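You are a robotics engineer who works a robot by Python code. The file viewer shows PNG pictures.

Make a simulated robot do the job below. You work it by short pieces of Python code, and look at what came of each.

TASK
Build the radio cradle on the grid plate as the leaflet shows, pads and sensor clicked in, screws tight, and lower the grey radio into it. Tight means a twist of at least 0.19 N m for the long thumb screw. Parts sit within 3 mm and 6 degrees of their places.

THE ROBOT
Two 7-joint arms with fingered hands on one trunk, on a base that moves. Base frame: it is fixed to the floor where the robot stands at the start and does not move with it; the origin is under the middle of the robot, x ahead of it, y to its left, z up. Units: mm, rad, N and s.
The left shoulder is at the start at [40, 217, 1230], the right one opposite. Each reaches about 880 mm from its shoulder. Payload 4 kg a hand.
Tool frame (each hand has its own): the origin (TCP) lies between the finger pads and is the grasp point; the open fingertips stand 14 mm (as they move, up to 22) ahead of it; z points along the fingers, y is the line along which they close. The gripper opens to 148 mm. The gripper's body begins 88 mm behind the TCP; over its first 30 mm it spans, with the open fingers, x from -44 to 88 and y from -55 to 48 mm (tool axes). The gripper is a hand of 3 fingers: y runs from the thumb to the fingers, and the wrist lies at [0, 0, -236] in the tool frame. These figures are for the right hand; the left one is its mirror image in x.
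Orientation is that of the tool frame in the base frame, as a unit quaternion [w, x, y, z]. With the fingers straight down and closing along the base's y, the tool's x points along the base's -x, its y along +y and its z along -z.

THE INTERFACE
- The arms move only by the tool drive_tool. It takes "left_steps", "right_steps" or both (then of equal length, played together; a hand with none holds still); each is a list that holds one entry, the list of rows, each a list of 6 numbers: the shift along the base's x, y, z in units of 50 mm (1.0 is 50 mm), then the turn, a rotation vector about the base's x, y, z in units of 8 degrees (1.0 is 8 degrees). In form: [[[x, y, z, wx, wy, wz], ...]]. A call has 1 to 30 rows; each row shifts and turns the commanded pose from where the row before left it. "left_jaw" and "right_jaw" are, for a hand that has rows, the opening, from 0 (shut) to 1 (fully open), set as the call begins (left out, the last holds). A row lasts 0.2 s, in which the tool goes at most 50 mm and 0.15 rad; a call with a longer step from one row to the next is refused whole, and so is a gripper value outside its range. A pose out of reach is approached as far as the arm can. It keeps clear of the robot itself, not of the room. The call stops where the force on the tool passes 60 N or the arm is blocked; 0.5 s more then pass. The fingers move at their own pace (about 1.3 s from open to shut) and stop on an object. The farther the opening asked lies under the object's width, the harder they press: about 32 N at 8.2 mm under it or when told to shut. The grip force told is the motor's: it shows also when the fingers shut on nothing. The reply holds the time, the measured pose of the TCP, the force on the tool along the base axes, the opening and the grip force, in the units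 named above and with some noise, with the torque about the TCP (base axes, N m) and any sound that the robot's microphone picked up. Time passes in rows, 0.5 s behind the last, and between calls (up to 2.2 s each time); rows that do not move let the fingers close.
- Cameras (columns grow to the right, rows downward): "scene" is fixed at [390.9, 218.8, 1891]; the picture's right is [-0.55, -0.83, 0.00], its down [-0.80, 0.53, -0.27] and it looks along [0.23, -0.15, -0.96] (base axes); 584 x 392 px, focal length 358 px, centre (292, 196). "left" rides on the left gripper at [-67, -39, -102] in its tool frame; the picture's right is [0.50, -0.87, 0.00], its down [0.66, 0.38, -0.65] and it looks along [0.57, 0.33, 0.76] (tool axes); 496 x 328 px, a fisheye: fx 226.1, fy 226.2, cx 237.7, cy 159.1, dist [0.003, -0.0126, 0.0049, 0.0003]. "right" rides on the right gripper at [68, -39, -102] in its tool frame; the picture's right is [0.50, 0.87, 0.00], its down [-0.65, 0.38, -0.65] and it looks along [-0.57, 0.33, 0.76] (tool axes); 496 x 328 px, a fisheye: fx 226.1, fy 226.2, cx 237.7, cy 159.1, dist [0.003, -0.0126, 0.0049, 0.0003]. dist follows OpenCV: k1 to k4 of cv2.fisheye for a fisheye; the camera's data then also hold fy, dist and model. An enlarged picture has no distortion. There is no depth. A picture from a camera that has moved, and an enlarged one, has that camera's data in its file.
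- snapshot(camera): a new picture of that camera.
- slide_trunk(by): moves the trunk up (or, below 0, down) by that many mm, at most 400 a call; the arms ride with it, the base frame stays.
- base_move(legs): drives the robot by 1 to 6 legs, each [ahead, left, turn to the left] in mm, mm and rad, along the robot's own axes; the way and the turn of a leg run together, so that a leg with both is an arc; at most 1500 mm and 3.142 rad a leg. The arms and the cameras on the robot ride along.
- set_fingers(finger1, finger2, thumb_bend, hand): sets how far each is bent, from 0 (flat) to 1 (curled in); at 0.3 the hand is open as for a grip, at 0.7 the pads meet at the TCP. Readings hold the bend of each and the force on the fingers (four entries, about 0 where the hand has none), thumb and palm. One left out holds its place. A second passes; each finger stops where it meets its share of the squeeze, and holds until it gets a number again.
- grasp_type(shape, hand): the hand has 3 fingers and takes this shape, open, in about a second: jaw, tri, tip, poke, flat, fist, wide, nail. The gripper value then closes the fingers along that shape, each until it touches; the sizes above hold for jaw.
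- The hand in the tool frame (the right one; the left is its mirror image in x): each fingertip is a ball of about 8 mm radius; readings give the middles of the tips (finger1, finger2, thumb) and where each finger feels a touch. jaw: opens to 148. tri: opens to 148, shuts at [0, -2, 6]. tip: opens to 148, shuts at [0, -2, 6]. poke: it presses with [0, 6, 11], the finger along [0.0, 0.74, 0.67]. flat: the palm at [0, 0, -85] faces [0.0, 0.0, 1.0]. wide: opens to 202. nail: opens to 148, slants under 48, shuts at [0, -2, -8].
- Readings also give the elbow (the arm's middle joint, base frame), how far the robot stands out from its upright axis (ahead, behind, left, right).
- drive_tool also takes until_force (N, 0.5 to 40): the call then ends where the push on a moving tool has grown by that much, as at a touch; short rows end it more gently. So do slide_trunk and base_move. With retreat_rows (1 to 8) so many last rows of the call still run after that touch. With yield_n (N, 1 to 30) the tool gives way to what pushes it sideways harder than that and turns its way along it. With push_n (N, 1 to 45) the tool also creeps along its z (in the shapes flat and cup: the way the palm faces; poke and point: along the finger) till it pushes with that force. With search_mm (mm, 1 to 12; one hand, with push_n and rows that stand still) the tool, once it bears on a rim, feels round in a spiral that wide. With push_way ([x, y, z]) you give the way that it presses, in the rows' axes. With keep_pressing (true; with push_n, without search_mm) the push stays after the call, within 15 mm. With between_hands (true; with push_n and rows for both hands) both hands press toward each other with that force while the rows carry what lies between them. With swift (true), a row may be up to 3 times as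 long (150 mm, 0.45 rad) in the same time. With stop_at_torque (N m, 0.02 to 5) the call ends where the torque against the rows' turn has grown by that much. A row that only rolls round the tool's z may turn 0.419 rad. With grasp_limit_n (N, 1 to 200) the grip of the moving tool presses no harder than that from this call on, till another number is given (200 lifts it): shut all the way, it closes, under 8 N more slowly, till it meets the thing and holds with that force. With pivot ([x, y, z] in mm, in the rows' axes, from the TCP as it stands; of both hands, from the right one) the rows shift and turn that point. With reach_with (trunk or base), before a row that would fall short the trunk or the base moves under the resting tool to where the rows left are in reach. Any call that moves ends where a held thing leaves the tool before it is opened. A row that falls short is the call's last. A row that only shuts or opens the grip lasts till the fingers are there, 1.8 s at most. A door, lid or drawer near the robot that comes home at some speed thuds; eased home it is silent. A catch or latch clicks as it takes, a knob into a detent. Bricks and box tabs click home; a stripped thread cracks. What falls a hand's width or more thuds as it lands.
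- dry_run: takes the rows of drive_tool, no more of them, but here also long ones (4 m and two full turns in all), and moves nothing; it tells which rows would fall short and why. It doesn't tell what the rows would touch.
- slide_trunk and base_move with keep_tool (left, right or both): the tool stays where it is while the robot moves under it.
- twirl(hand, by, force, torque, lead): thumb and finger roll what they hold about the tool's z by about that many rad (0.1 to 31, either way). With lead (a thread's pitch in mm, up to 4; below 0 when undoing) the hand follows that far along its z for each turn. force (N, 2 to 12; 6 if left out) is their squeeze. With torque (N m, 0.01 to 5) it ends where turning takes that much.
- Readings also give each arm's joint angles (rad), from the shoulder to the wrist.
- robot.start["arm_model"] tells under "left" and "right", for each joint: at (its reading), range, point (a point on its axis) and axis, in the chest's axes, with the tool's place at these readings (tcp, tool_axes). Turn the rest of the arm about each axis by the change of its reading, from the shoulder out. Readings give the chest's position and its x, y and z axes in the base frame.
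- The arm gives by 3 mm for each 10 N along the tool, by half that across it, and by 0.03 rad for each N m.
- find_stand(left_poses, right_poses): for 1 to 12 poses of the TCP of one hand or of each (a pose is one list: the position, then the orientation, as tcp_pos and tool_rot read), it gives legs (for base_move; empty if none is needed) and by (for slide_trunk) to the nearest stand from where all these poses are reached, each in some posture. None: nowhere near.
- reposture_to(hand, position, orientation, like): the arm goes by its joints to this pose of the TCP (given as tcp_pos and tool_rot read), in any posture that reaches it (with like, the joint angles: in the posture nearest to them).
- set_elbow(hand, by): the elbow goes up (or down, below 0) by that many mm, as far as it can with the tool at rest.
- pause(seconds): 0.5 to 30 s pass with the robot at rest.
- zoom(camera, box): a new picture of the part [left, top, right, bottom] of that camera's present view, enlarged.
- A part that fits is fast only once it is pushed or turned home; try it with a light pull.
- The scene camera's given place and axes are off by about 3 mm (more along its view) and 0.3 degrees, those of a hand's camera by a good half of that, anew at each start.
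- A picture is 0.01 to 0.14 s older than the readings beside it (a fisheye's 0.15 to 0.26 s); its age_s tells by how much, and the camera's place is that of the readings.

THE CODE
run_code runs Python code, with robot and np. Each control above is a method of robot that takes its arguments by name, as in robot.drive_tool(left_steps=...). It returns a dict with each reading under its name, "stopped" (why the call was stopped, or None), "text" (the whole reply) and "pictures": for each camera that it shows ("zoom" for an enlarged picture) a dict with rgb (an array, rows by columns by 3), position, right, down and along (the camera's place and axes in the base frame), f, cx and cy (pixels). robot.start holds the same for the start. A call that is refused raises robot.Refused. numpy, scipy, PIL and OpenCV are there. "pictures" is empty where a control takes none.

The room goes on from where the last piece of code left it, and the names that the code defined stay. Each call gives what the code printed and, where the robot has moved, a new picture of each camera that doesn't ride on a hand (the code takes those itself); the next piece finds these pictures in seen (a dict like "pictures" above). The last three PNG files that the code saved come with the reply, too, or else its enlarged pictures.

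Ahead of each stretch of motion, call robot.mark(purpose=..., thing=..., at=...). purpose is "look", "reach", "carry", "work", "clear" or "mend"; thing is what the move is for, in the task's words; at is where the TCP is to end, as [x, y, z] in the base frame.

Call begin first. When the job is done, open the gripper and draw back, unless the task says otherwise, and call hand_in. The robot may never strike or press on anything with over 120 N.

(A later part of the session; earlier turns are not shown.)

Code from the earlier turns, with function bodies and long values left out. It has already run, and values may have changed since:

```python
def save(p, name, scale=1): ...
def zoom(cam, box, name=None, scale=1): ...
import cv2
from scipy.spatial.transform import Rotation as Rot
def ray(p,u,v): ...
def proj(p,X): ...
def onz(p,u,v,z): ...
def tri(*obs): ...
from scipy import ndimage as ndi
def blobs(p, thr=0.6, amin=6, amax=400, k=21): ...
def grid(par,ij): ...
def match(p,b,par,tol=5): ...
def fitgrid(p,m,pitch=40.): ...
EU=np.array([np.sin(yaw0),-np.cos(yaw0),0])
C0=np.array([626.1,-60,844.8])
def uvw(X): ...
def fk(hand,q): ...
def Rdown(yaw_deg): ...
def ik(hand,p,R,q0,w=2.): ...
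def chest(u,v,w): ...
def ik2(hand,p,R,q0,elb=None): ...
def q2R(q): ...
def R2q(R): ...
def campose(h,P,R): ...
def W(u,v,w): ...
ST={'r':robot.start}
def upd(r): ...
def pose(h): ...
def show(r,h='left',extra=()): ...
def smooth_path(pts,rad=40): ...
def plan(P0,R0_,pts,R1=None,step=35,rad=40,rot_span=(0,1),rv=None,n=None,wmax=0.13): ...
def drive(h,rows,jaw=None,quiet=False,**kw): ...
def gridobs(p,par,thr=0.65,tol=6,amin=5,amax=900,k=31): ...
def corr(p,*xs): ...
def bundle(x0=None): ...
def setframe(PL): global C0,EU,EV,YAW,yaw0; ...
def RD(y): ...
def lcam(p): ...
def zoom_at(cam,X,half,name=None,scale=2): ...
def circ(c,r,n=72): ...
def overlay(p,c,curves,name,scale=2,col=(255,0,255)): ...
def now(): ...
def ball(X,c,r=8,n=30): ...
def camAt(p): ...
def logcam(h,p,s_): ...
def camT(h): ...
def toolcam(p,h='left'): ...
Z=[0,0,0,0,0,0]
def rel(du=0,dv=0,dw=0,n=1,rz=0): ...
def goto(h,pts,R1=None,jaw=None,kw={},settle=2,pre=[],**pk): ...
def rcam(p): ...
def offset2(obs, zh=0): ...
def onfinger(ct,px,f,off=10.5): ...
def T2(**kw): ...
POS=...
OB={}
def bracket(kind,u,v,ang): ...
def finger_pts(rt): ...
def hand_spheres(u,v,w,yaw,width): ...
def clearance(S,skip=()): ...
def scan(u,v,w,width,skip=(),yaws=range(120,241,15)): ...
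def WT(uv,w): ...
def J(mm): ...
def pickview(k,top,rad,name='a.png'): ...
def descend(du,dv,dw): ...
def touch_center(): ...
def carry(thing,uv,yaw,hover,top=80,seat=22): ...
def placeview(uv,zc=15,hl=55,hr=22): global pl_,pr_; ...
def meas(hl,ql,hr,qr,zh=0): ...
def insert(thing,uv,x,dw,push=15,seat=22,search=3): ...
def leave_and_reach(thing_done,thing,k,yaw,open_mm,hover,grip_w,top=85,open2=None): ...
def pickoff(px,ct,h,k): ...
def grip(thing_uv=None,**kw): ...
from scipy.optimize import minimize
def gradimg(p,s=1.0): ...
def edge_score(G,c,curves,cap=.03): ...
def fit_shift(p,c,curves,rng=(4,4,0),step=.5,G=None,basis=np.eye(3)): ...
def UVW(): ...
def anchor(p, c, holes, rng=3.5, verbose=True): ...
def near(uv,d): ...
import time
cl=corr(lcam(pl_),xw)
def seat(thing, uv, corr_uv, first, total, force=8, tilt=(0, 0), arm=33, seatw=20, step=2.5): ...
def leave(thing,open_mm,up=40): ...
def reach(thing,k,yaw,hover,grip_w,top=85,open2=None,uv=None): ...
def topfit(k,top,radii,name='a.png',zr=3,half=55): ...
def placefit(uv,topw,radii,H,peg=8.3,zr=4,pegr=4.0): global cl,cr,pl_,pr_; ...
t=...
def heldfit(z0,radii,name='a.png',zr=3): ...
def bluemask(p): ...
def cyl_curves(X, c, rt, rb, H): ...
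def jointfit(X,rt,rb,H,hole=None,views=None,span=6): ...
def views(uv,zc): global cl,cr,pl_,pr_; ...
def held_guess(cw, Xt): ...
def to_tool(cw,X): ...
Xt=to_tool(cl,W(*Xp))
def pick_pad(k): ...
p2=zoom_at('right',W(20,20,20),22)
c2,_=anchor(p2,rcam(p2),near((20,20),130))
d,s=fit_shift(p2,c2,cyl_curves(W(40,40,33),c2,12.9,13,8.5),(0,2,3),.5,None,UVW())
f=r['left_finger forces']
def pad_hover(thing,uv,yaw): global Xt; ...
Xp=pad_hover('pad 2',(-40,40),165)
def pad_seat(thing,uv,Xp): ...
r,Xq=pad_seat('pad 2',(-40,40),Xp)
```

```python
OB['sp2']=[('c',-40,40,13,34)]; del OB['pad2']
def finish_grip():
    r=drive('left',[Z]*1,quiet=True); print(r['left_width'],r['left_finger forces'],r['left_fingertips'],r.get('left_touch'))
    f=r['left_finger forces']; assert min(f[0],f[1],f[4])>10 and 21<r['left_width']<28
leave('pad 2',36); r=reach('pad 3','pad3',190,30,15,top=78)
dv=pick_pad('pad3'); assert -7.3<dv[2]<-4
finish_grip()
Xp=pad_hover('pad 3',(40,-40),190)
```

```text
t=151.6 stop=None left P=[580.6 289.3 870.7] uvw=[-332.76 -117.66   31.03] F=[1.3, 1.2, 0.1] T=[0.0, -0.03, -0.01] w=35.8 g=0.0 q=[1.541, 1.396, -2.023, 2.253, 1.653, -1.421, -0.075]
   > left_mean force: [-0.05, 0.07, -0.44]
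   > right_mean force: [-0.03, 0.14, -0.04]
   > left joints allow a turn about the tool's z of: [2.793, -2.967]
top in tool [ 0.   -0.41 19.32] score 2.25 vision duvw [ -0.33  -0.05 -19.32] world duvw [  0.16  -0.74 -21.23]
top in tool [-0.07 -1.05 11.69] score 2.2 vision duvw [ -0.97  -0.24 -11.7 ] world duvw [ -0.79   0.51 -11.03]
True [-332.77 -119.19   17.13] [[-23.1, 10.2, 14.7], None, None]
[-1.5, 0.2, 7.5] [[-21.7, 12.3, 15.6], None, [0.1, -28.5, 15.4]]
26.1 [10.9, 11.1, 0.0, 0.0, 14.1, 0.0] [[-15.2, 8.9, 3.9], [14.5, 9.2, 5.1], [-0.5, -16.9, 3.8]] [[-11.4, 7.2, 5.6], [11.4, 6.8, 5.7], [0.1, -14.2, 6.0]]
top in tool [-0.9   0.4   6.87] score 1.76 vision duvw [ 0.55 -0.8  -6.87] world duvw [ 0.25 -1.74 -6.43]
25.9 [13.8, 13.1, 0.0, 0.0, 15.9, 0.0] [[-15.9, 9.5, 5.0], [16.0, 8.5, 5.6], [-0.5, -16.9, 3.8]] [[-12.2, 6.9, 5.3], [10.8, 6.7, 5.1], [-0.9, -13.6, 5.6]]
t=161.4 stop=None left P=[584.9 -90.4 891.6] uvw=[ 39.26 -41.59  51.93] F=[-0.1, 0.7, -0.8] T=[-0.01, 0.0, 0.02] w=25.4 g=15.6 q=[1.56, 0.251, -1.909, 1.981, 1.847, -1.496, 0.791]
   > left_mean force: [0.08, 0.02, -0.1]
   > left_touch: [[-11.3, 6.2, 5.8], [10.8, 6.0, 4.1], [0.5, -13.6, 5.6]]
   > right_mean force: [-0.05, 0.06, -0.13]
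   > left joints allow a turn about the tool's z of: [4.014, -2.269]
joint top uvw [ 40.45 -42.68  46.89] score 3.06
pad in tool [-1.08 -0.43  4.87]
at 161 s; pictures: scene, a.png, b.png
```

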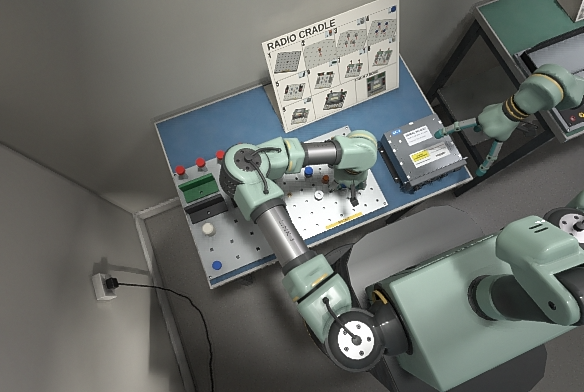

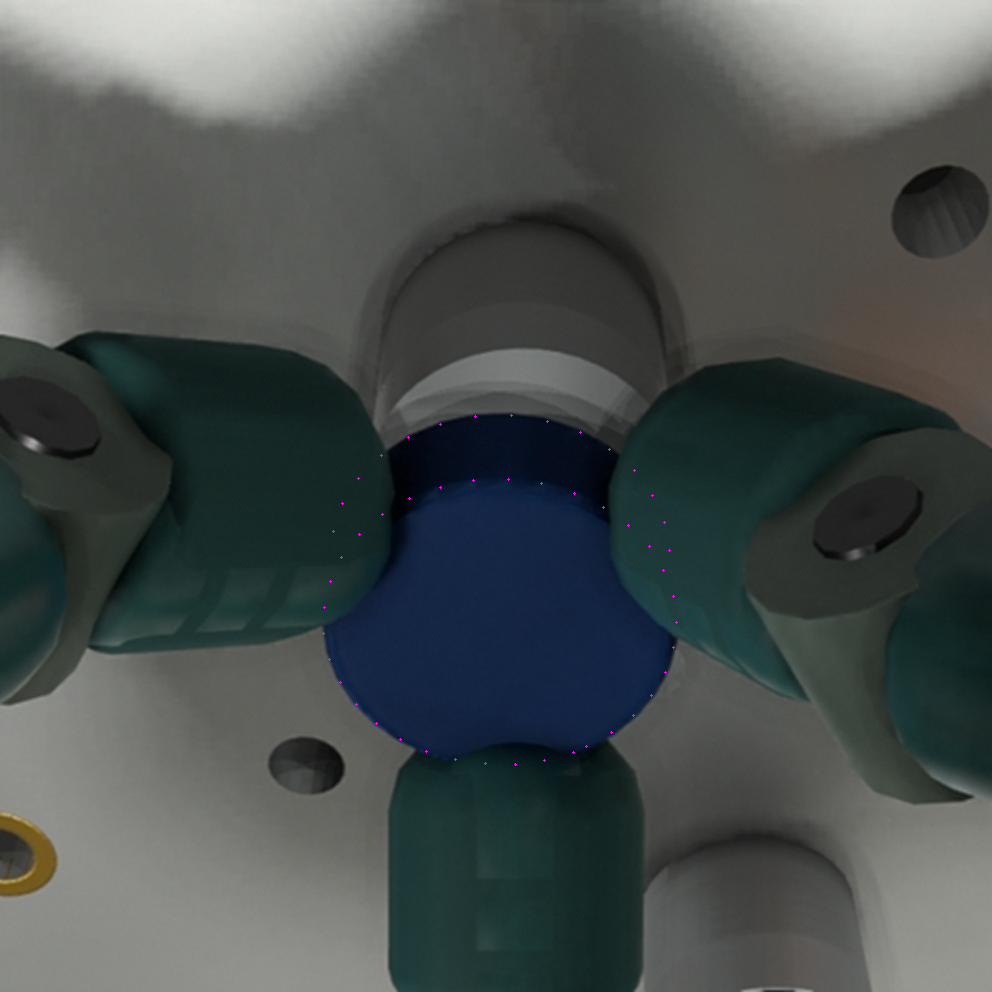

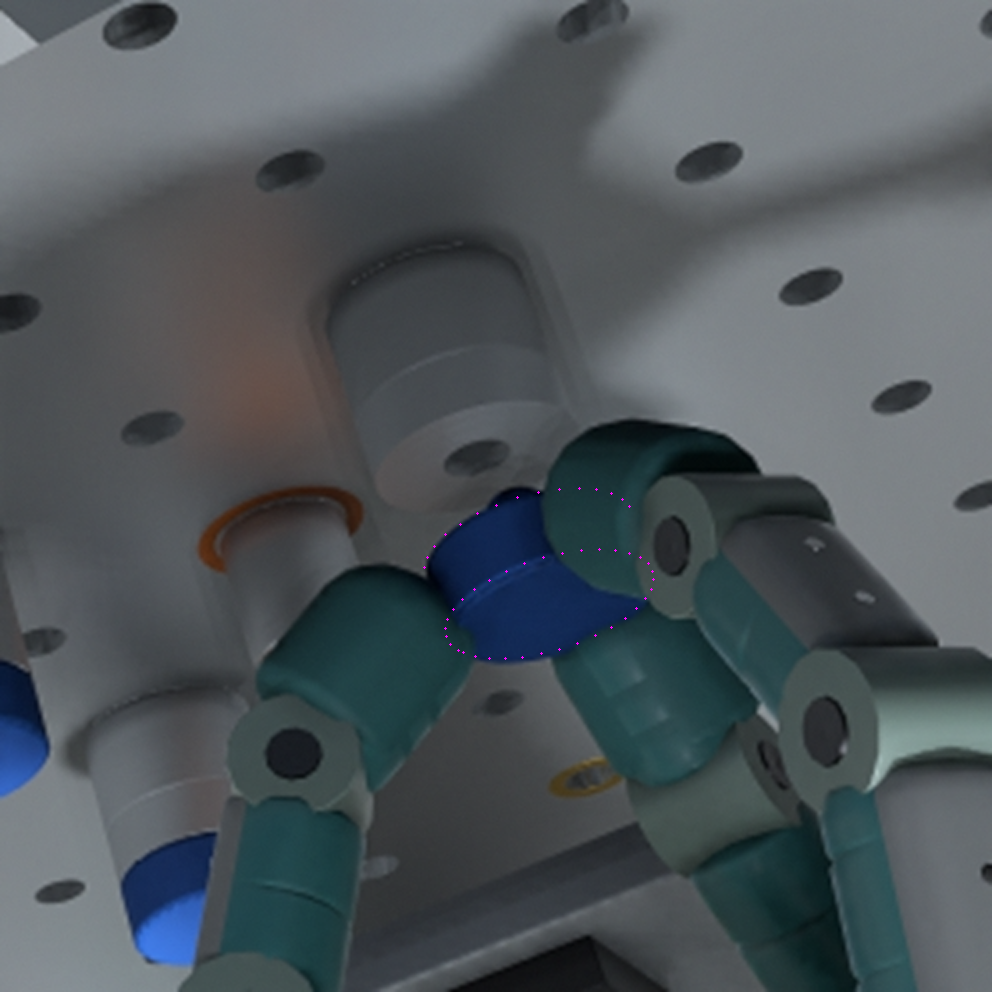

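```python
r,Xq=pad_seat('pad 3',(40,-40),Xp)
assert 'snap' in r['text'] and Xq[2]<34.5
OB['sp3']=[('c',40,-40,13,34)]; del OB['pad3']
leave('pad 3',36); r=reach('pad 4','pad4',195,30,15,top=78)
dv=pick_pad('pad4'); assert -7.3<dv[2]<-4
finish_grip()
Xp=pad_hover('pad 4',(-40,-40),198)
```

```text
now [ 39.33 -39.95  41.71]
t=165.0 stop=stopped in row 9 (left hand): the force on the tool changed by as much as was asked; the commanded pose now lies on the row's line, as far along as the tool got left P=[588.2 -91.8 877.5] uvw=[ 40.01 -38.08  37.83] F=[-0.5, 0.6, 3.7] T=[0.03, 0.03, 0.0] w=25.7 g=16.0 q=[1.529, 0.246, -1.92, 1.95, 1.82, -1.485, 0.777]
   > left_touch: [[-11.9, 6.2, 4.2], [10.9, 5.6, 4.0], [0.0, -12.8, 5.0]]
   > left joints allow a turn about the tool's z of: [3.84, -2.269]
   > heard: snap
   > stopped in row 9 (left hand): the force on the tool changed by as much as was asked; the commanded pose now lies on the row's line, as far along as the tool got
now [ 40.56 -39.32  32.69]
t=171.5 stop=None left P=[591.7 350.4 867.4] uvw=[-394.86 -118.33   27.73] F=[0.1, 0.2, -0.9] T=[-0.03, 0.01, 0.0] w=34.9 g=0.0 q=[1.531, 1.504, -2.0, 2.11, 1.712, -1.389, -0.264]
   > left_mean force: [0.16, -0.19, -0.08]
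   > right_mean force: [-0.05, -0.17, -0.15]
   > left joints allow a turn about the tool's z of: [2.618, -3.142]
top in tool [ 1.94  0.02 18.34] score 2.26 vision duvw [ -0.44   1.73 -18.35] world duvw [ -0.74   0.03 -17.93]
top in tool [-0.75 -1.24 11.15] score 2.22 vision duvw [ -0.99  -1.13 -11.14] world duvw [ -0.2   -1.19 -11.83]
True [-396.31 -118.71   17.33] [None, None, [4.6, -27.8, 14.6]]
[-0.1, 0.3, 5.5] [[-18.6, 15.6, 15.5], [22.3, 11.4, 15.3], [0.8, -28.3, 15.8]]
24.9 [9.3, 10.2, 0.1, 0.0, 11.7, 0.1] [[-16.1, 10.0, 5.5], [15.5, 9.3, 4.6], [0.3, -17.4, 5.2]] [[-11.3, 7.5, 5.2], [11.3, 7.2, 4.4], [0.1, -12.6, 6.7]]
top in tool [-0.66  0.5   6.89] score 1.88 vision duvw [ 0.64 -0.52 -6.89] world duvw [ 0.92 -0.16 -7.63]
25.2 [13.8, 14.7, 0.1, 0.1, 14.3, 0.0] [[-16.0, 9.2, 5.5], [15.5, 9.3, 4.6], [0.1, -17.2, 4.1]] [[-11.1, 8.2, 5.3], [11.6, 7.1, 5.5], [0.0, -12.0, 4.4]]
t=181.2 stop=None left P=[599.8 -12.8 891.6] uvw=[-39.75 -41.64  51.93] F=[-0.2, -0.4, -1.1] T=[-0.03, -0.01, 0.0] w=25.1 g=15.7 q=[1.524, 0.483, -1.897, 2.094, 1.799, -1.531, 0.836]
   > left_mean force: [-0.12, 0.03, -0.25]
   > left_touch: [[-11.5, 8.2, 4.9], [11.5, 7.1, 5.1], [0.9, -11.5, 5.4]]
   > right_mean force: [0.29, -0.15, 0.03]
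   > left joints allow a turn about the tool's z of: [4.014, -2.269]
joint top uvw [-37.09 -40.08  47.08] score 2.71
pad in tool [-0.65  0.7   5.07]
at 181 s; pictures: scene, a.png, b.png
```

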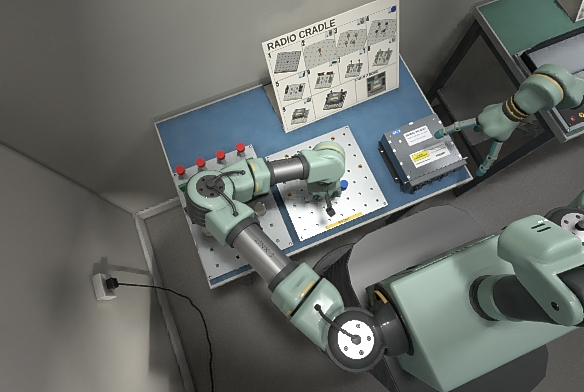

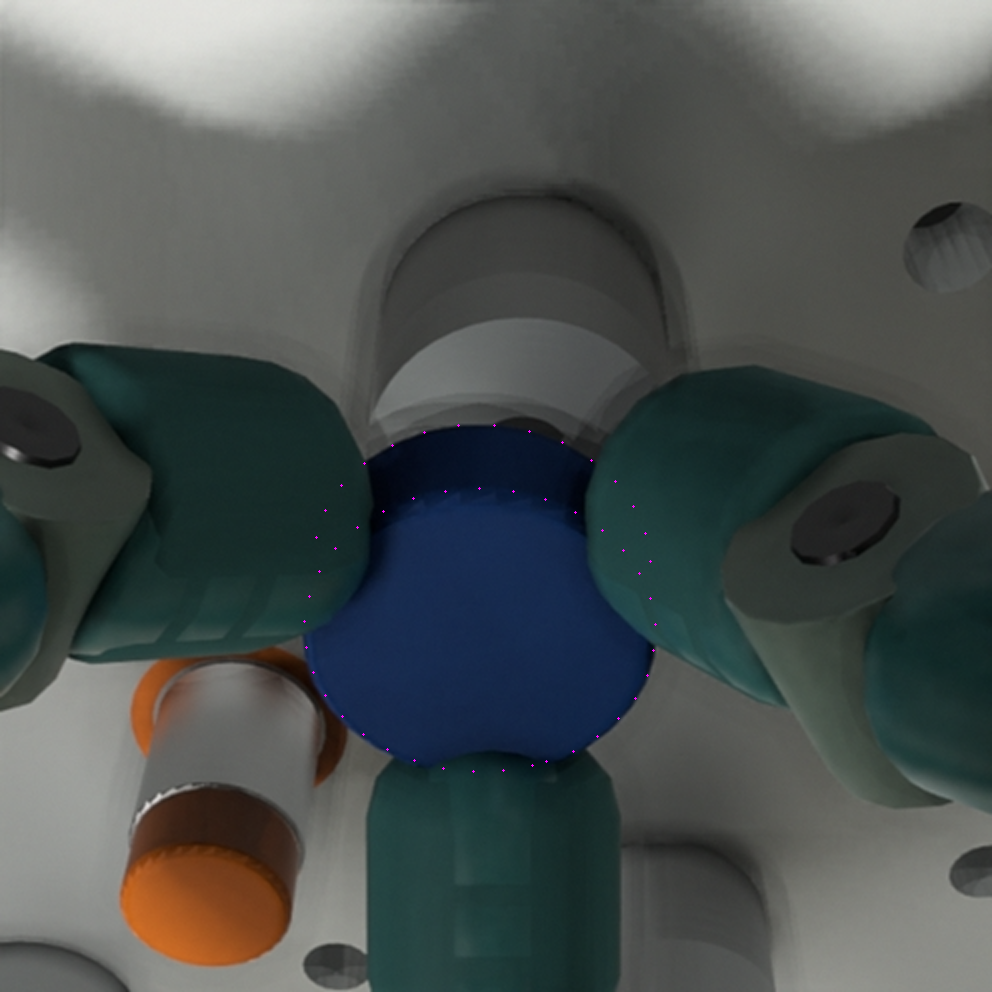

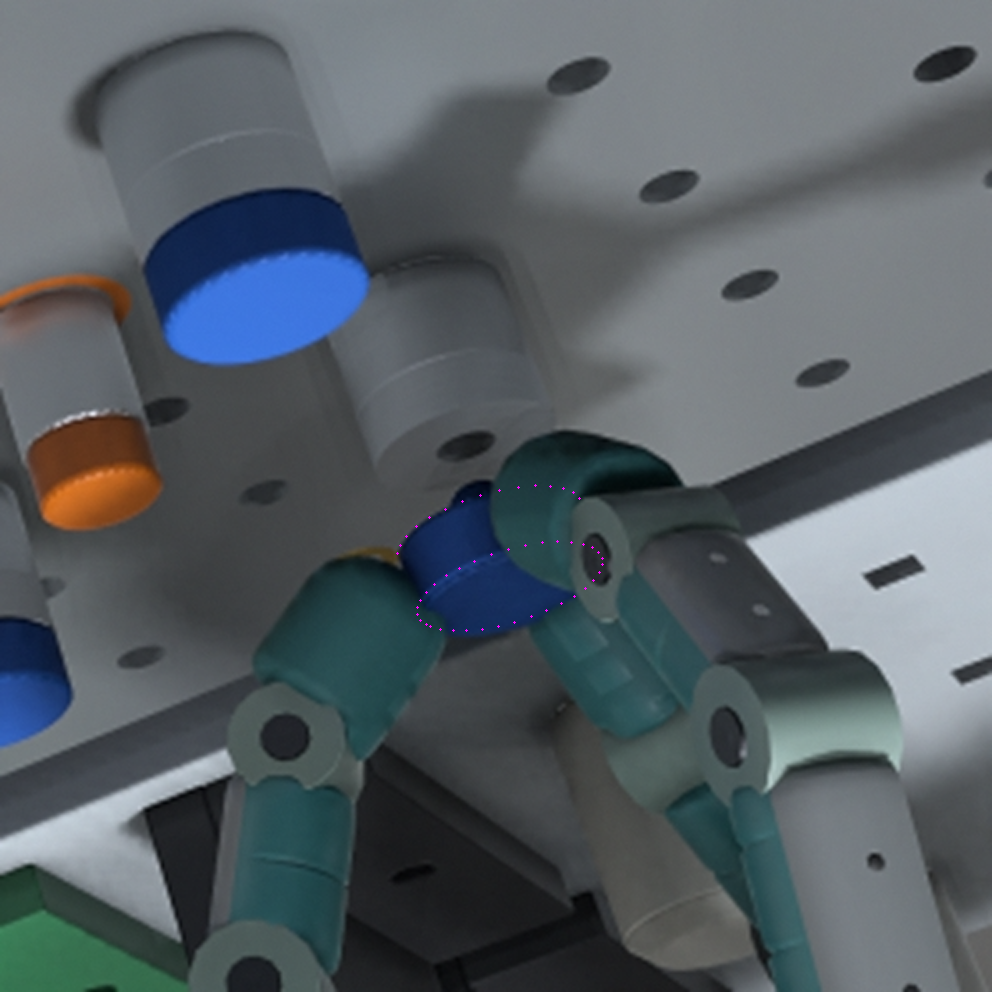

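```python
r,Xq=pad_seat('pad 4',(-40,-40),Xp)
OB['sp4']=[('c',-40,-40,13,34)]; del OB['pad4']
for k,yaw,wv in(('blk1',270,24),('blk2',90,24),('grn1',90,27.2),('grn2',90,27.2)):
    sg=1 if yaw==270 else -1
    for du in (-3,0,3): print(k,du,clearance(hand_spheres(POS[k][0]+du,POS[k][1]+wv+4.2*sg,46 if k[0]=='b' else 42,yaw,42),[k]+(['blk1','blk2'] if k[0]=='g' else [])),end=' | ')
    print()
print(clearance(hand_spheres(-96+4.2,0,45,180,42)),clearance(hand_spheres(96+4.2,0,45,180,42)),clearance(hand_spheres(80,97,41,270,42)))
```

```text
now [-41.04 -40.05  42.36]
t=184.4 stop=stopped in row 9 (left hand): the force on the tool changed by as much as was asked; the commanded pose now lies on the row's line, as far along as the tool got left P=[604.  -10.5 876.8] uvw=[-42.81 -37.95  37.13] F=[-1.2, -0.4, 2.6] T=[0.01, 0.03, -0.01] w=25.3 g=15.7 q=[1.491, 0.487, -1.906, 2.077, 1.761, -1.52, 0.82]
   > left_touch: [[-10.8, 7.7, 4.0], [11.3, 6.9, 4.8], [0.2, -12.6, 3.6]]
   > left joints allow a turn about the tool's z of: [3.84, -2.269]
   > heard: snap
   > stopped in row 9 (left hand): the force on the tool changed by as much as was asked; the commanded pose now lies on the row's line, as far along as the tool got
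now [-40.16 -39.66  32.41]
blk1 -3 (np.float64(15.3), 'post1') | blk1 0 (np.float64(14.2), 'post1') | blk1 3 (np.float64(13.3), 'post1') | 
blk2 -3 (np.float64(15.5), 'grn2') | blk2 0 (np.float64(15.5), 'grn2') | blk2 3 (np.float64(15.5), 'grn2') | 
grn1 -3 (np.float64(7.0), 'scr1') | grn1 0 (np.float64(4.0), 'scr1') | grn1 3 (np.float64(1.1), 'scr1') | 
grn2 -3 (np.float64(1.6), 'scr4') | grn2 0 (np.float64(4.6), 'scr4') | grn2 3 (np.float64(7.0), 'scr3') | 
(np.float64(15.0), 'sp4') (np.float64(25.6), 'sp3') (np.float64(23.1), 'sp1')
at 184 s; pictures: scene, a.png, b.png
```

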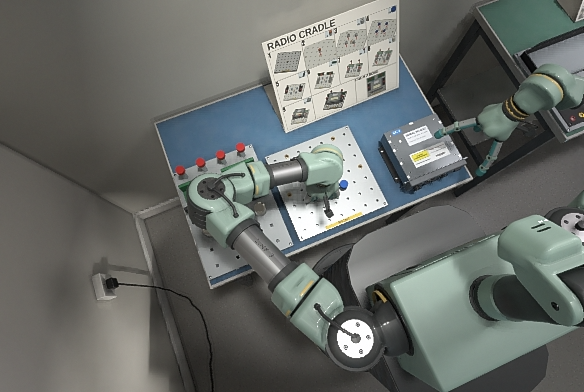

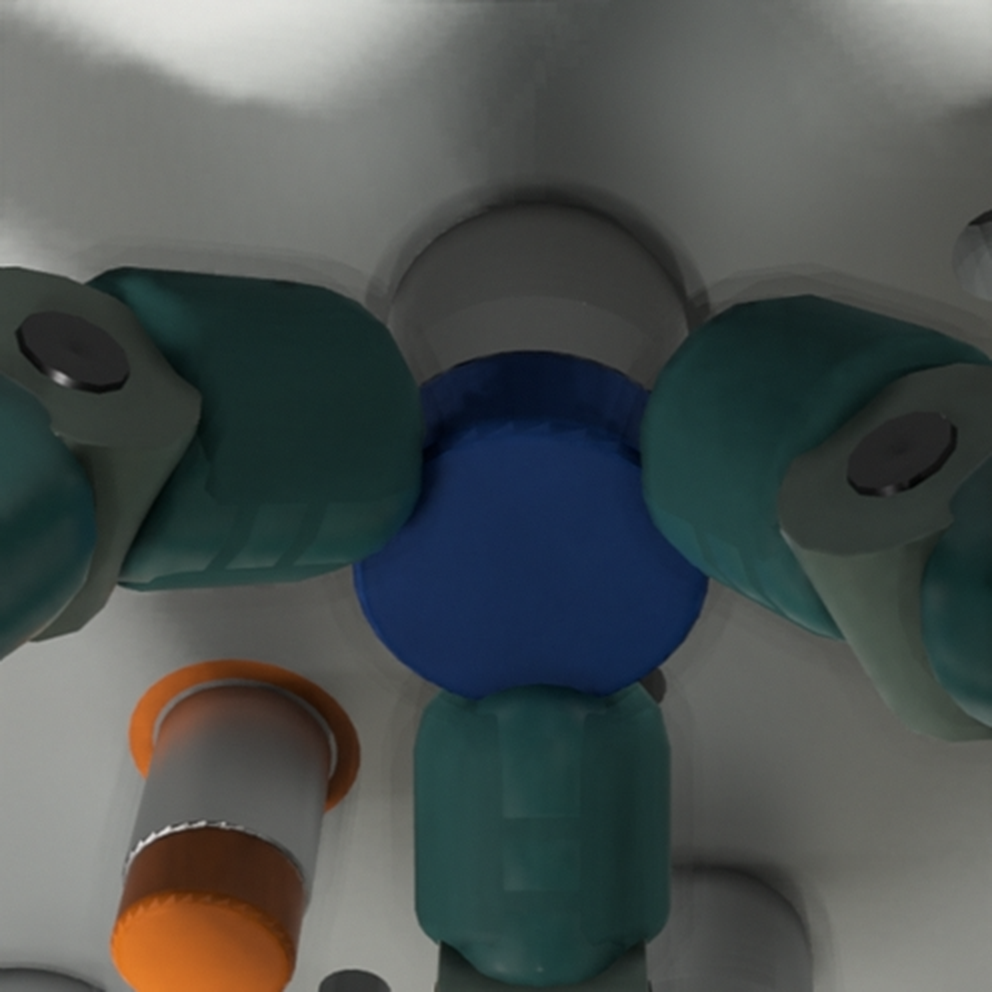

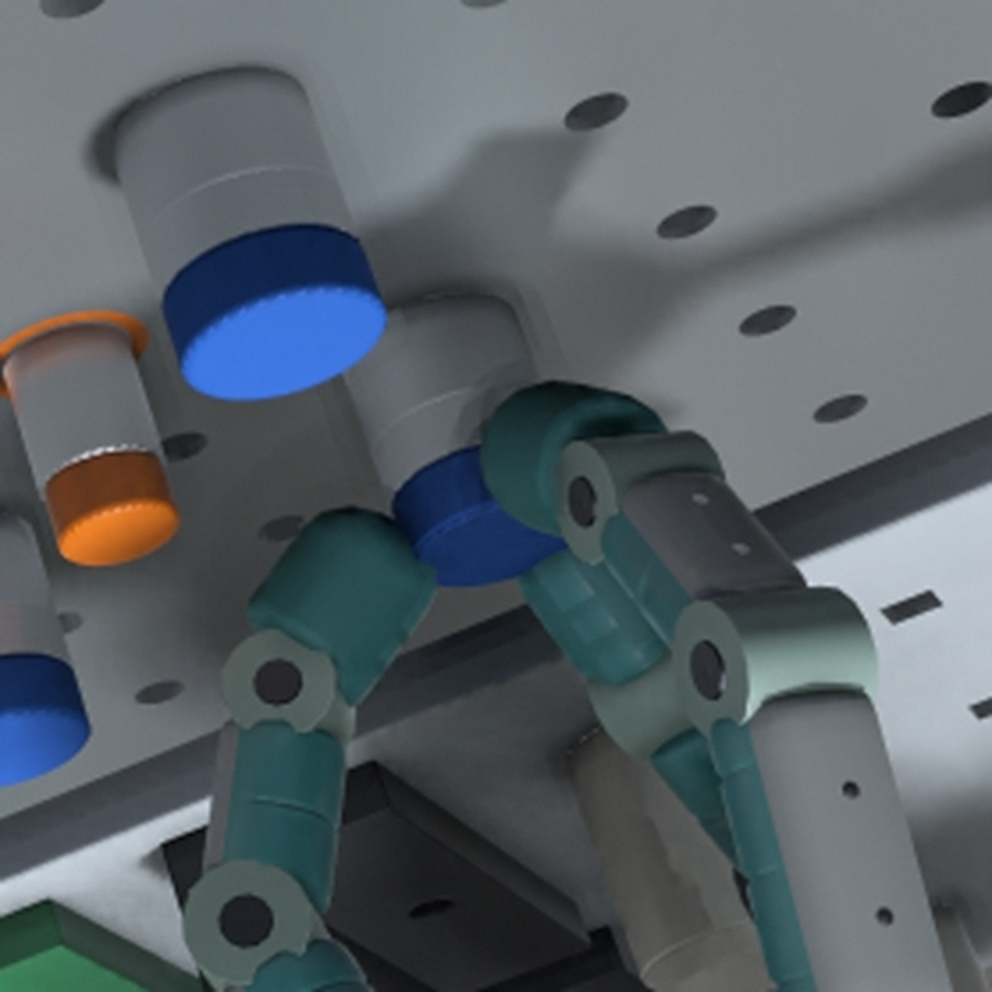

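```python
leave('pad 4',40)
r=reach('black bracket 1','blk1',270,80,46,top=105,uv=(-234.1,65.9),open2=42)
pb=zoom_at('left',W(-234,52,35),115,'a.png'); logcam('left',pb,ST['r'])
p2=zoom_at('right',W(-234,55,40),26,'b.png')
```

```text
t=189.9 stop=None left P=[740.7 159.1 920. ] uvw=[-235.21   64.18   80.33] F=[0.1, -0.6, -0.3] T=[-0.03, -0.02, 0.02] w=42.2 g=0.1 q=[1.703, 0.845, -2.005, 1.756, 2.019, -1.45, 1.299]
   > left_mean force: [0.01, -0.09, -0.2]
   > right_mean force: [-0.26, -0.43, -0.12]
   > left joints allow a turn about the tool's z of: [4.538, -1.92]
at 190 s; pictures: scene, a.png, b.png
```

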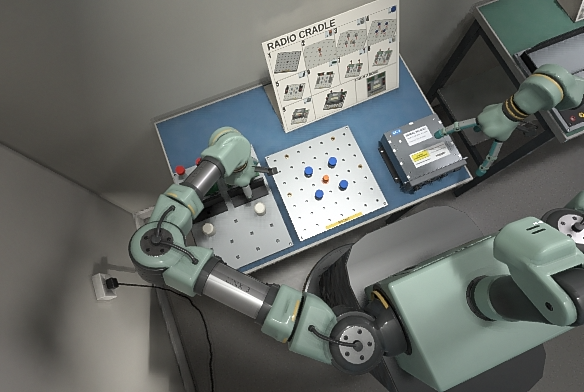

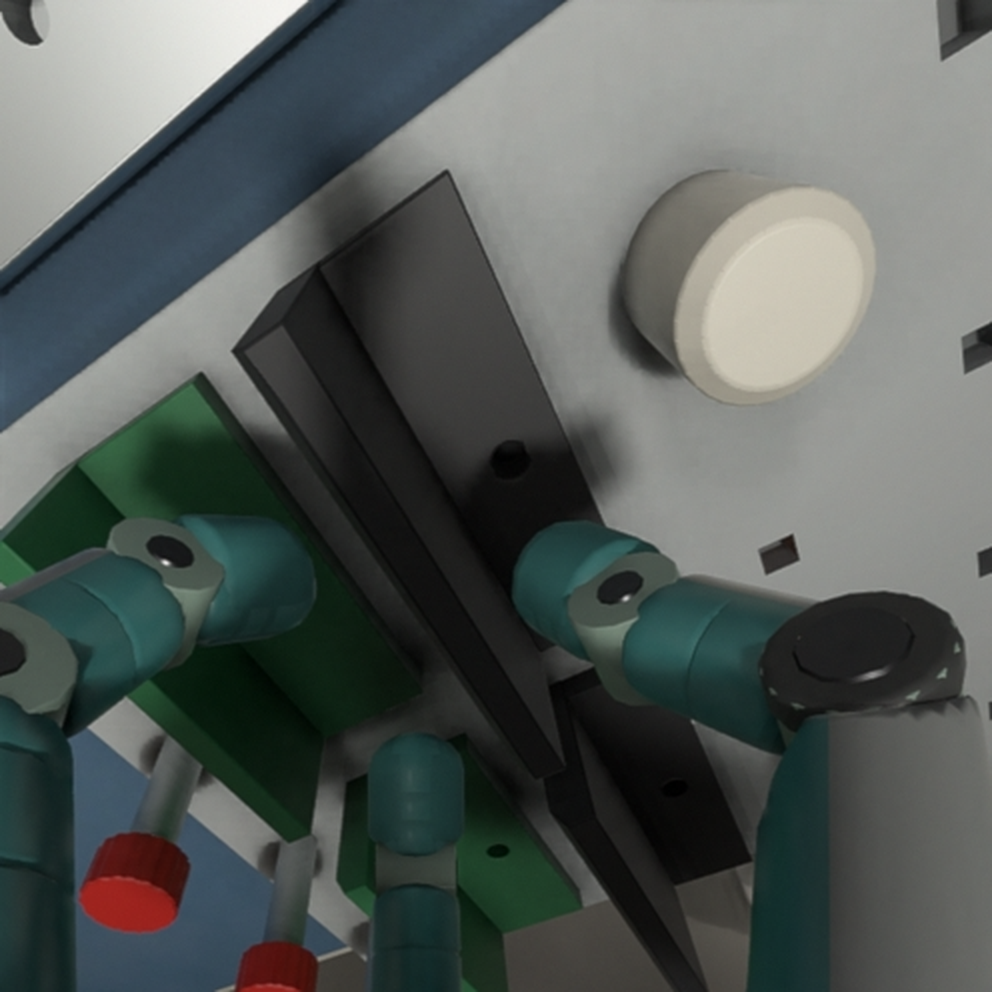

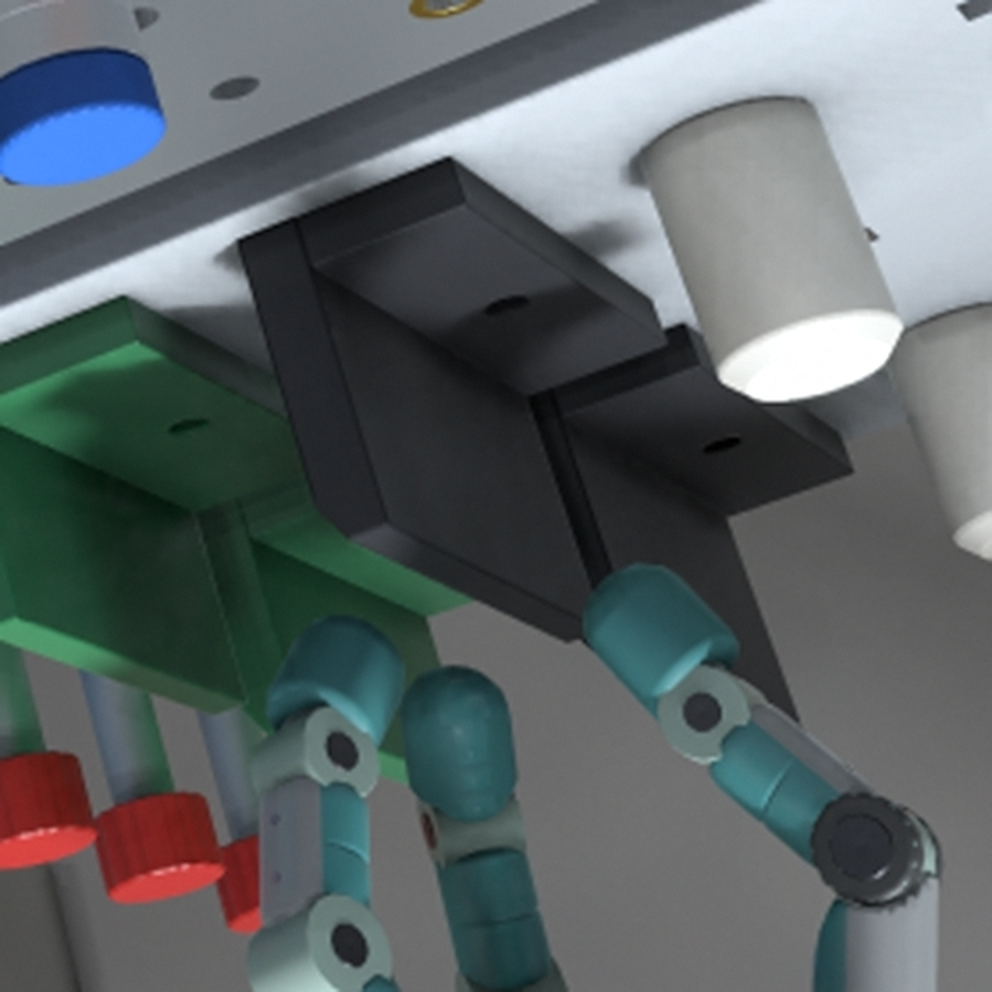

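```python
def onu(c,px,u):
    o,d=ray(c,px[0]/2,px[1]/2); t=(u-(o-C0)@EU)/(d@EU); return uvw(o+t*d)
c2=rcam(p2)
hole=uvw(onz(c2,505/2,306/2,C0[2]+11.5)); print('hole',hole)
for px in [(451,158),(465,203),(314,266),(238,243),(316,508),(351,536),(386,521)]: print(px,onu(c2,px,hole[0]+56)-[0,hole[1],0])
for px in [(126,297),(137,343)]: print('g',px,onu(c2,px,hole[0]+52))
print('g hole',uvw(onz(c2,188/2,426/2,C0[2]+11.5)))
```

```text
hole [-233.57   39.05   11.5 ]
(451, 158) [-177.57  -14.26    2.28]
(465, 203) [-177.57  -14.07   10.94]
(314, 266) [-177.57   15.94   11.61]
(238, 243) [-177.57   28.47    2.35]
(316, 508) [-177.57   28.52   52.51]
(351, 536) [-177.57   23.85   59.13]
(386, 521) [-177.57   17.     58.74]
g (126, 297) [-181.57   92.82    2.5 ]
g (137, 343) [-181.57   93.13   11.49]
g hole [-233.6   107.02   11.5 ]
at 190 s; pictures: none, as the robot has not moved
```

```python
BR={'blk':dict(L=56,prof=[(-14,0),(28.5,0),(28.5,50),(24,57),(16.5,57),(16.5,10),(-14,10)],wy=22.5,th=12),
    'grn':dict(L=52,prof=[(-14,0),(31,0),(31,50),(23,50),(23,10),(-14,10)],wy=27,th=8)}
def br_edges(kind):
    L=BR[kind]['L']; pr=np.array(BR[kind]['prof'],float); E=[]
    for i,a in enumerate(pr):
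        b=pr[(i+1)%len(pr)]; E.append(np.linspace([-L,*a],[L,*a],44))
        for x in(-L,L): E.append(np.linspace([x,*a],[x,*b],max(4,int(np.linalg.norm(a-b)/2))))
    E.append(circ([0,0,10],4.4,30)); return E
from matplotlib.path import Path as MPath
def br_visible(kind,Rm,t,c):
    o=Rm.T@(c['position']-t); L=BR[kind]['L']; poly=MPath(np.array(BR[kind]['prof'],float)); out=[]
    for e in br_edges(kind):
        d=o-e; d/=np.linalg.norm(d,axis=1,keepdims=True); s=np.r_[.6,np.arange(1.5,110,1.5)]
        Q=e[:,None]+d[:,None]*s[None,:,None]
        ins=(np.abs(Q[...,0])<L-.05)&poly.contains_points(Q[...,1:].reshape(-1,2),radius=-.1).reshape(Q.shape[:2])
        v=~ins.any(1); lab,n=ndi.label(v)
        for k in range(1,n+1):
            if (lab==k).sum()>=3: out.append(e[lab==k])
    return out
def br_fit(kind,Rm,t,views,dof=6,rng=3,names=('a.png','b.png')):
    Gs=[[gradimg(p,s) for p,c in views] for s in (2.5,1.0)]
    Es=[br_visible(kind,Rm,t,c) for p,c in views]; piv=np.array([0,BR[kind]['wy'],25.])
    def place(x):
        Rx=Rot.from_rotvec(np.radians(x[3:])).as_matrix(); R2=Rm@Rx; return R2,t+Rm@(piv+x[:3])-R2@piv
    def sc(x,lv):
        R2,t2=place(x); return sum(edge_score(G,c,[e@R2.T+t2 for e in E]) for G,E,(p,c) in zip(Gs[lv],Es,views))
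    best=max(((sc(np.array([a,b,z,0,0,0.]),0),(a,b,z)) for a in np.arange(-rng,rng+.1,1.5) for b in np.arange(-rng,rng+.1,1.5) for z in (-1.5,0,1.5)))
    x=np.r_[best[1],0,0,0.]; free=[0,1,2,5] if dof==4 else list(range(6))
    for lv,st_ in((0,1.),(1,.4)):
        def f(y): z=x.copy(); z[free]=y; return -sc(z,lv)
        s=minimize(f,x[free],method='Nelder-Mead',options=dict(xatol=.03,fatol=1e-4,maxfev=500,initial_simplex=np.vstack([x[free],x[free]+st_*np.eye(len(free))]))); x[free]=s.x
    R2,t2=place(x)
    for (p,c),E,nm in zip(views,Es,names): overlay(p,c,[(e@R2.T+t2)[::1] for e in E],nm)
    print('fit',x,'score',round(-s.fun,2)); return R2,t2
def Rb(ang): return UVW().T@Rot.from_euler('z',ang,degrees=True).as_matrix()
def br_pickfit(k,p):
    kind=k[:3]; P,R=pose('left'); ct=toolcam(p)
    R2,t2=br_fit(kind,R.T@Rb(0),R.T@(WT(POS[k],2)-P),[(p,ct)],dof=4)
    wall=t2+R2@np.array([0,BR[kind]['wy'],BR[kind]['prof'][3][1]]); ang=np.degrees(np.arctan(R2[1,0]/R2[0,0]))
    print('wall top middle in tool',wall,'angle about tool z',ang); return wall,ang
t=time.time(); wall,ang=br_pickfit('blk1',pb); print(time.time()-t)
```

```text
Traceback (most recent call last):
  File "code70", line 10, in <module>
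    from matplotlib.path import Path as MPath
ModuleNotFoundError: No module named 'matplotlib'
at 190 s; pictures: none, as the robot has not moved
```

```python
def br_inside(kind,Q):
    b=BR[kind]; x,y,z=Q[...,0],Q[...,1],Q[...,2]; e=.08; w0=b['wy']-b['th']/2; w1=b['wy']+b['th']/2; H=b['prof'][3][1]
    base=(y>-14+e)&(y<w1-e)&(z>e)&(z<10-e); wall=(y>w0+e)&(y<w1-e)&(z>e)&(z<H-e)
    if kind=='blk': wall&=((y-28.5)*7+(z-50)*4.5<-.5)
    return (np.abs(x)<b['L']-e)&(base|wall)
def br_visible(kind,Rm,t,c):
    o=Rm.T@(c['position']-t); out=[]
    for e in br_edges(kind):
        d=o-e; d/=np.linalg.norm(d,axis=1,keepdims=True); s=np.r_[.6,np.arange(1.5,110,1.5)]
        v=~br_inside(kind,e[:,None]+d[:,None]*s[None,:,None]).any(1); lab,n=ndi.label(v)
        for k in range(1,n+1):
            if (lab==k).sum()>=3: out.append(e[lab==k])
    return out
def fast_score(G,c,X,T,cap=.03):
    q=proj(c,X); t=proj(c,X+T)-q; t/=np.linalg.norm(t,axis=1,keepdims=True)+1e-9
    mx=(q[:,0]-.5).astype(np.float32)[None]; my=(q[:,1]-.5).astype(np.float32)[None]
    gx=cv2.remap(G[0],mx,my,cv2.INTER_LINEAR,borderValue=0)[0]; gy=cv2.remap(G[1],mx,my,cv2.INTER_LINEAR,borderValue=0)[0]
    gn=np.abs(gx*t[:,1:2]-gy*t[:,:1]).mean(1); gt=np.abs(gx*t[:,:1]+gy*t[:,1:2]).mean(1)
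    return np.log1p(np.maximum(gn-gt,0)/cap*4).mean()
def br_fit(kind,Rm,t,views,dof=6,rng=3,names=('a.png','b.png')):
    Gs=[[gradimg(p,s) for p,c in views] for s in (2.5,1.0)]
    Es=[br_visible(kind,Rm,t,c) for p,c in views]; piv=np.array([0,BR[kind]['wy'],25.])
    XT=[(np.vstack(E),np.vstack([np.gradient(e,axis=0) for e in E])*.1) for E in Es]
    def place(x):
        Rx=Rot.from_rotvec(np.radians(x[3:])).as_matrix(); R2=Rm@Rx; return R2,t+Rm@(piv+x[:3])-R2@piv
    def sc(x,lv):
        R2,t2=place(x); return sum(fast_score(G,c,X@R2.T+t2,T@R2.T) for G,(X,T),(p,c) in zip(Gs[lv],XT,views))
    cands=sorted(((-sc(np.array([a,b,z,0,0,g]),0),(a,b,z,0,0,g)) for a in np.arange(-rng,rng+.1,1.5) for b in np.arange(-rng,rng+.1,1.5) for z in (-3,-1.5,0,1.5,3) for g in (-2,0,2.)))[:4]
    free=[0,1,2,5] if dof==4 else list(range(6)); res=[]
    for _,x0 in cands:
        x=np.array(x0,float)
        for lv,st_ in((0,1.),(1,.4)):
            def f(y): z=x.copy(); z[free]=y; return -sc(z,lv)
            s=minimize(f,x[free],method='Nelder-Mead',options=dict(xatol=.03,fatol=1e-4,maxfev=600,initial_simplex=np.vstack([x[free],x[free]+st_*np.eye(len(free))]))); x[free]=s.x
        res.append((s.fun,tuple(x)))
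    fun,x=min(res); x=np.array(x); R2,t2=place(x)
    for (p,c),(X,T),nm in zip(views,XT,names): overlay(p,c,[X@R2.T+t2],nm)
    print('fit',x,'score',round(-fun,2)); return R2,t2
def Rb(ang): return UVW().T@Rot.from_euler('z',ang,degrees=True).as_matrix()
def br_pickfit(k,p):
    kind=k[:3]; P,R=pose('left'); ct=toolcam(p)
    R2,t2=br_fit(kind,R.T@Rb(0),R.T@(WT(POS[k],2)-P),[(p,ct)],dof=4)
    wall=t2+R2@np.array([0,BR[kind]['wy'],BR[kind]['prof'][3][1]]); ang=np.degrees(np.arctan(R2[1,0]/R2[0,0]))
    print('wall top middle in tool',wall,'angle about tool z',ang); return wall,ang
t=time.time(); wall,ang=br_pickfit('blk1',pb); print(time.time()-t)
```

```text
fit [ 0.72  0.11  0.99  0.    0.   -0.32] score 2.42
wall top middle in tool [-1.08 -3.86 20.36] angle about tool z 0.10740992400100681
0.7710907459259033
at 190 s; pictures: a.png
```

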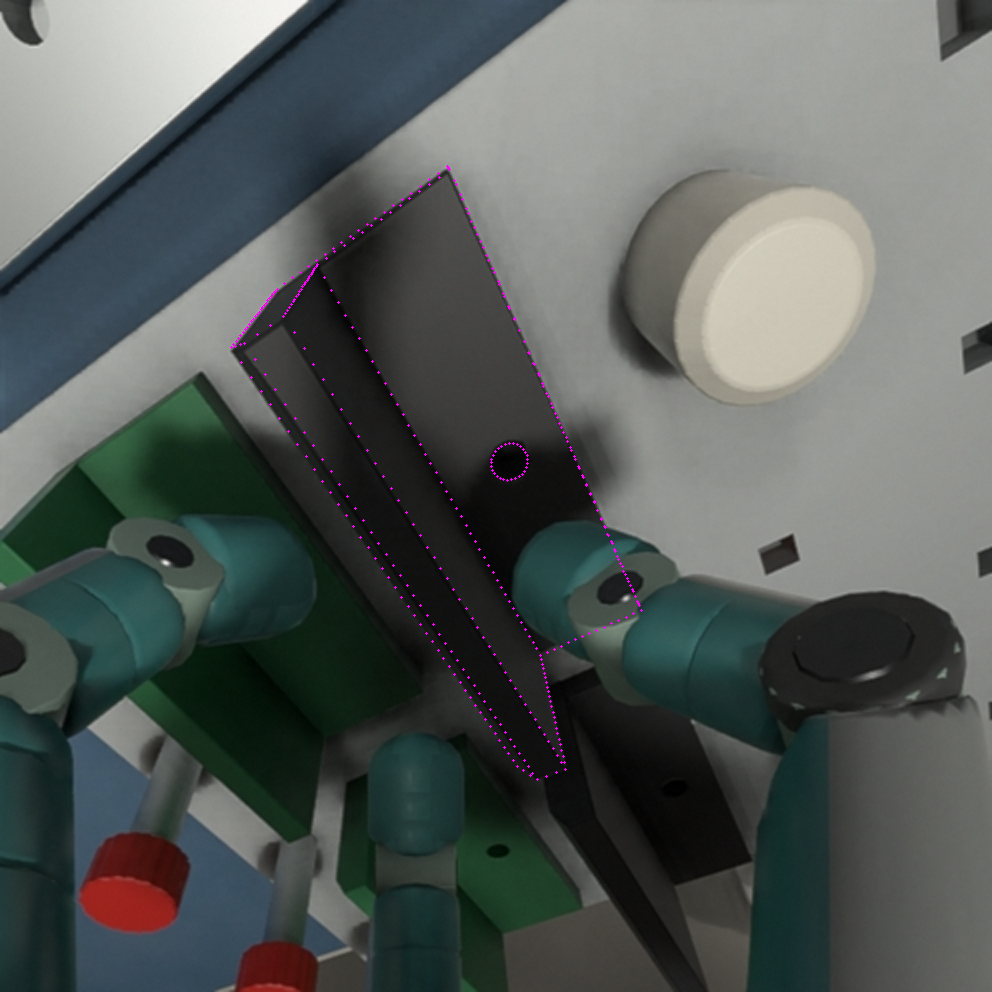

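```python
def br_descend(wall,tx=0,ty=-4.3,tz=-11.5):
    P,R=pose('left'); d=UVW()@(R@(wall-np.array([tx,ty,tz])))
    return drive('left',descend(d[0],d[1],d[2])+[Z],quiet=True)
r=br_descend(wall)
r=drive('left',[Z]*4,jaw=0,grasp_limit_n=200); print(r['left_finger forces'],r['left_fingertips'])
pb=zoom_at('left',W(-234,52,35),125); wall,ang=br_pickfit('blk1',pb)
p2=zoom_at('right',W(-234,55,40),26,'b.png')
```

```text
t=193.4 stop=None left P=[742.4 158.  887.8] uvw=[-234.45   66.06   48.13] F=[-0.1, 0.3, 0.0] T=[-0.01, 0.0, 0.05] w=14.0 g=32.0 q=[1.628, 0.829, -2.005, 1.724, 1.95, -1.393, 1.292]
   > left_mean force: [0.33, 0.15, 0.15]
   > left_touch: [-, -, [0.1, -10.4, 5.4]]
   > right_mean force: [0.21, -0.07, -0.03]
   > left joints allow a turn about the tool's z of: [4.363, -1.92]
[0.0, 0.0, 0.1, 0.2, 29.8, 0.1] [[-6.0, 6.0, 2.2], [4.3, 6.7, 3.4], [0.5, -14.5, 5.0]]
fit [ 0.53  0.7   1.12  0.    0.   -0.42] score 2.28
wall top middle in tool [ -0.15  -5.33 -11.96] angle about tool z 0.7809806181976543
at 193 s; pictures: scene, a.png, b.png
```

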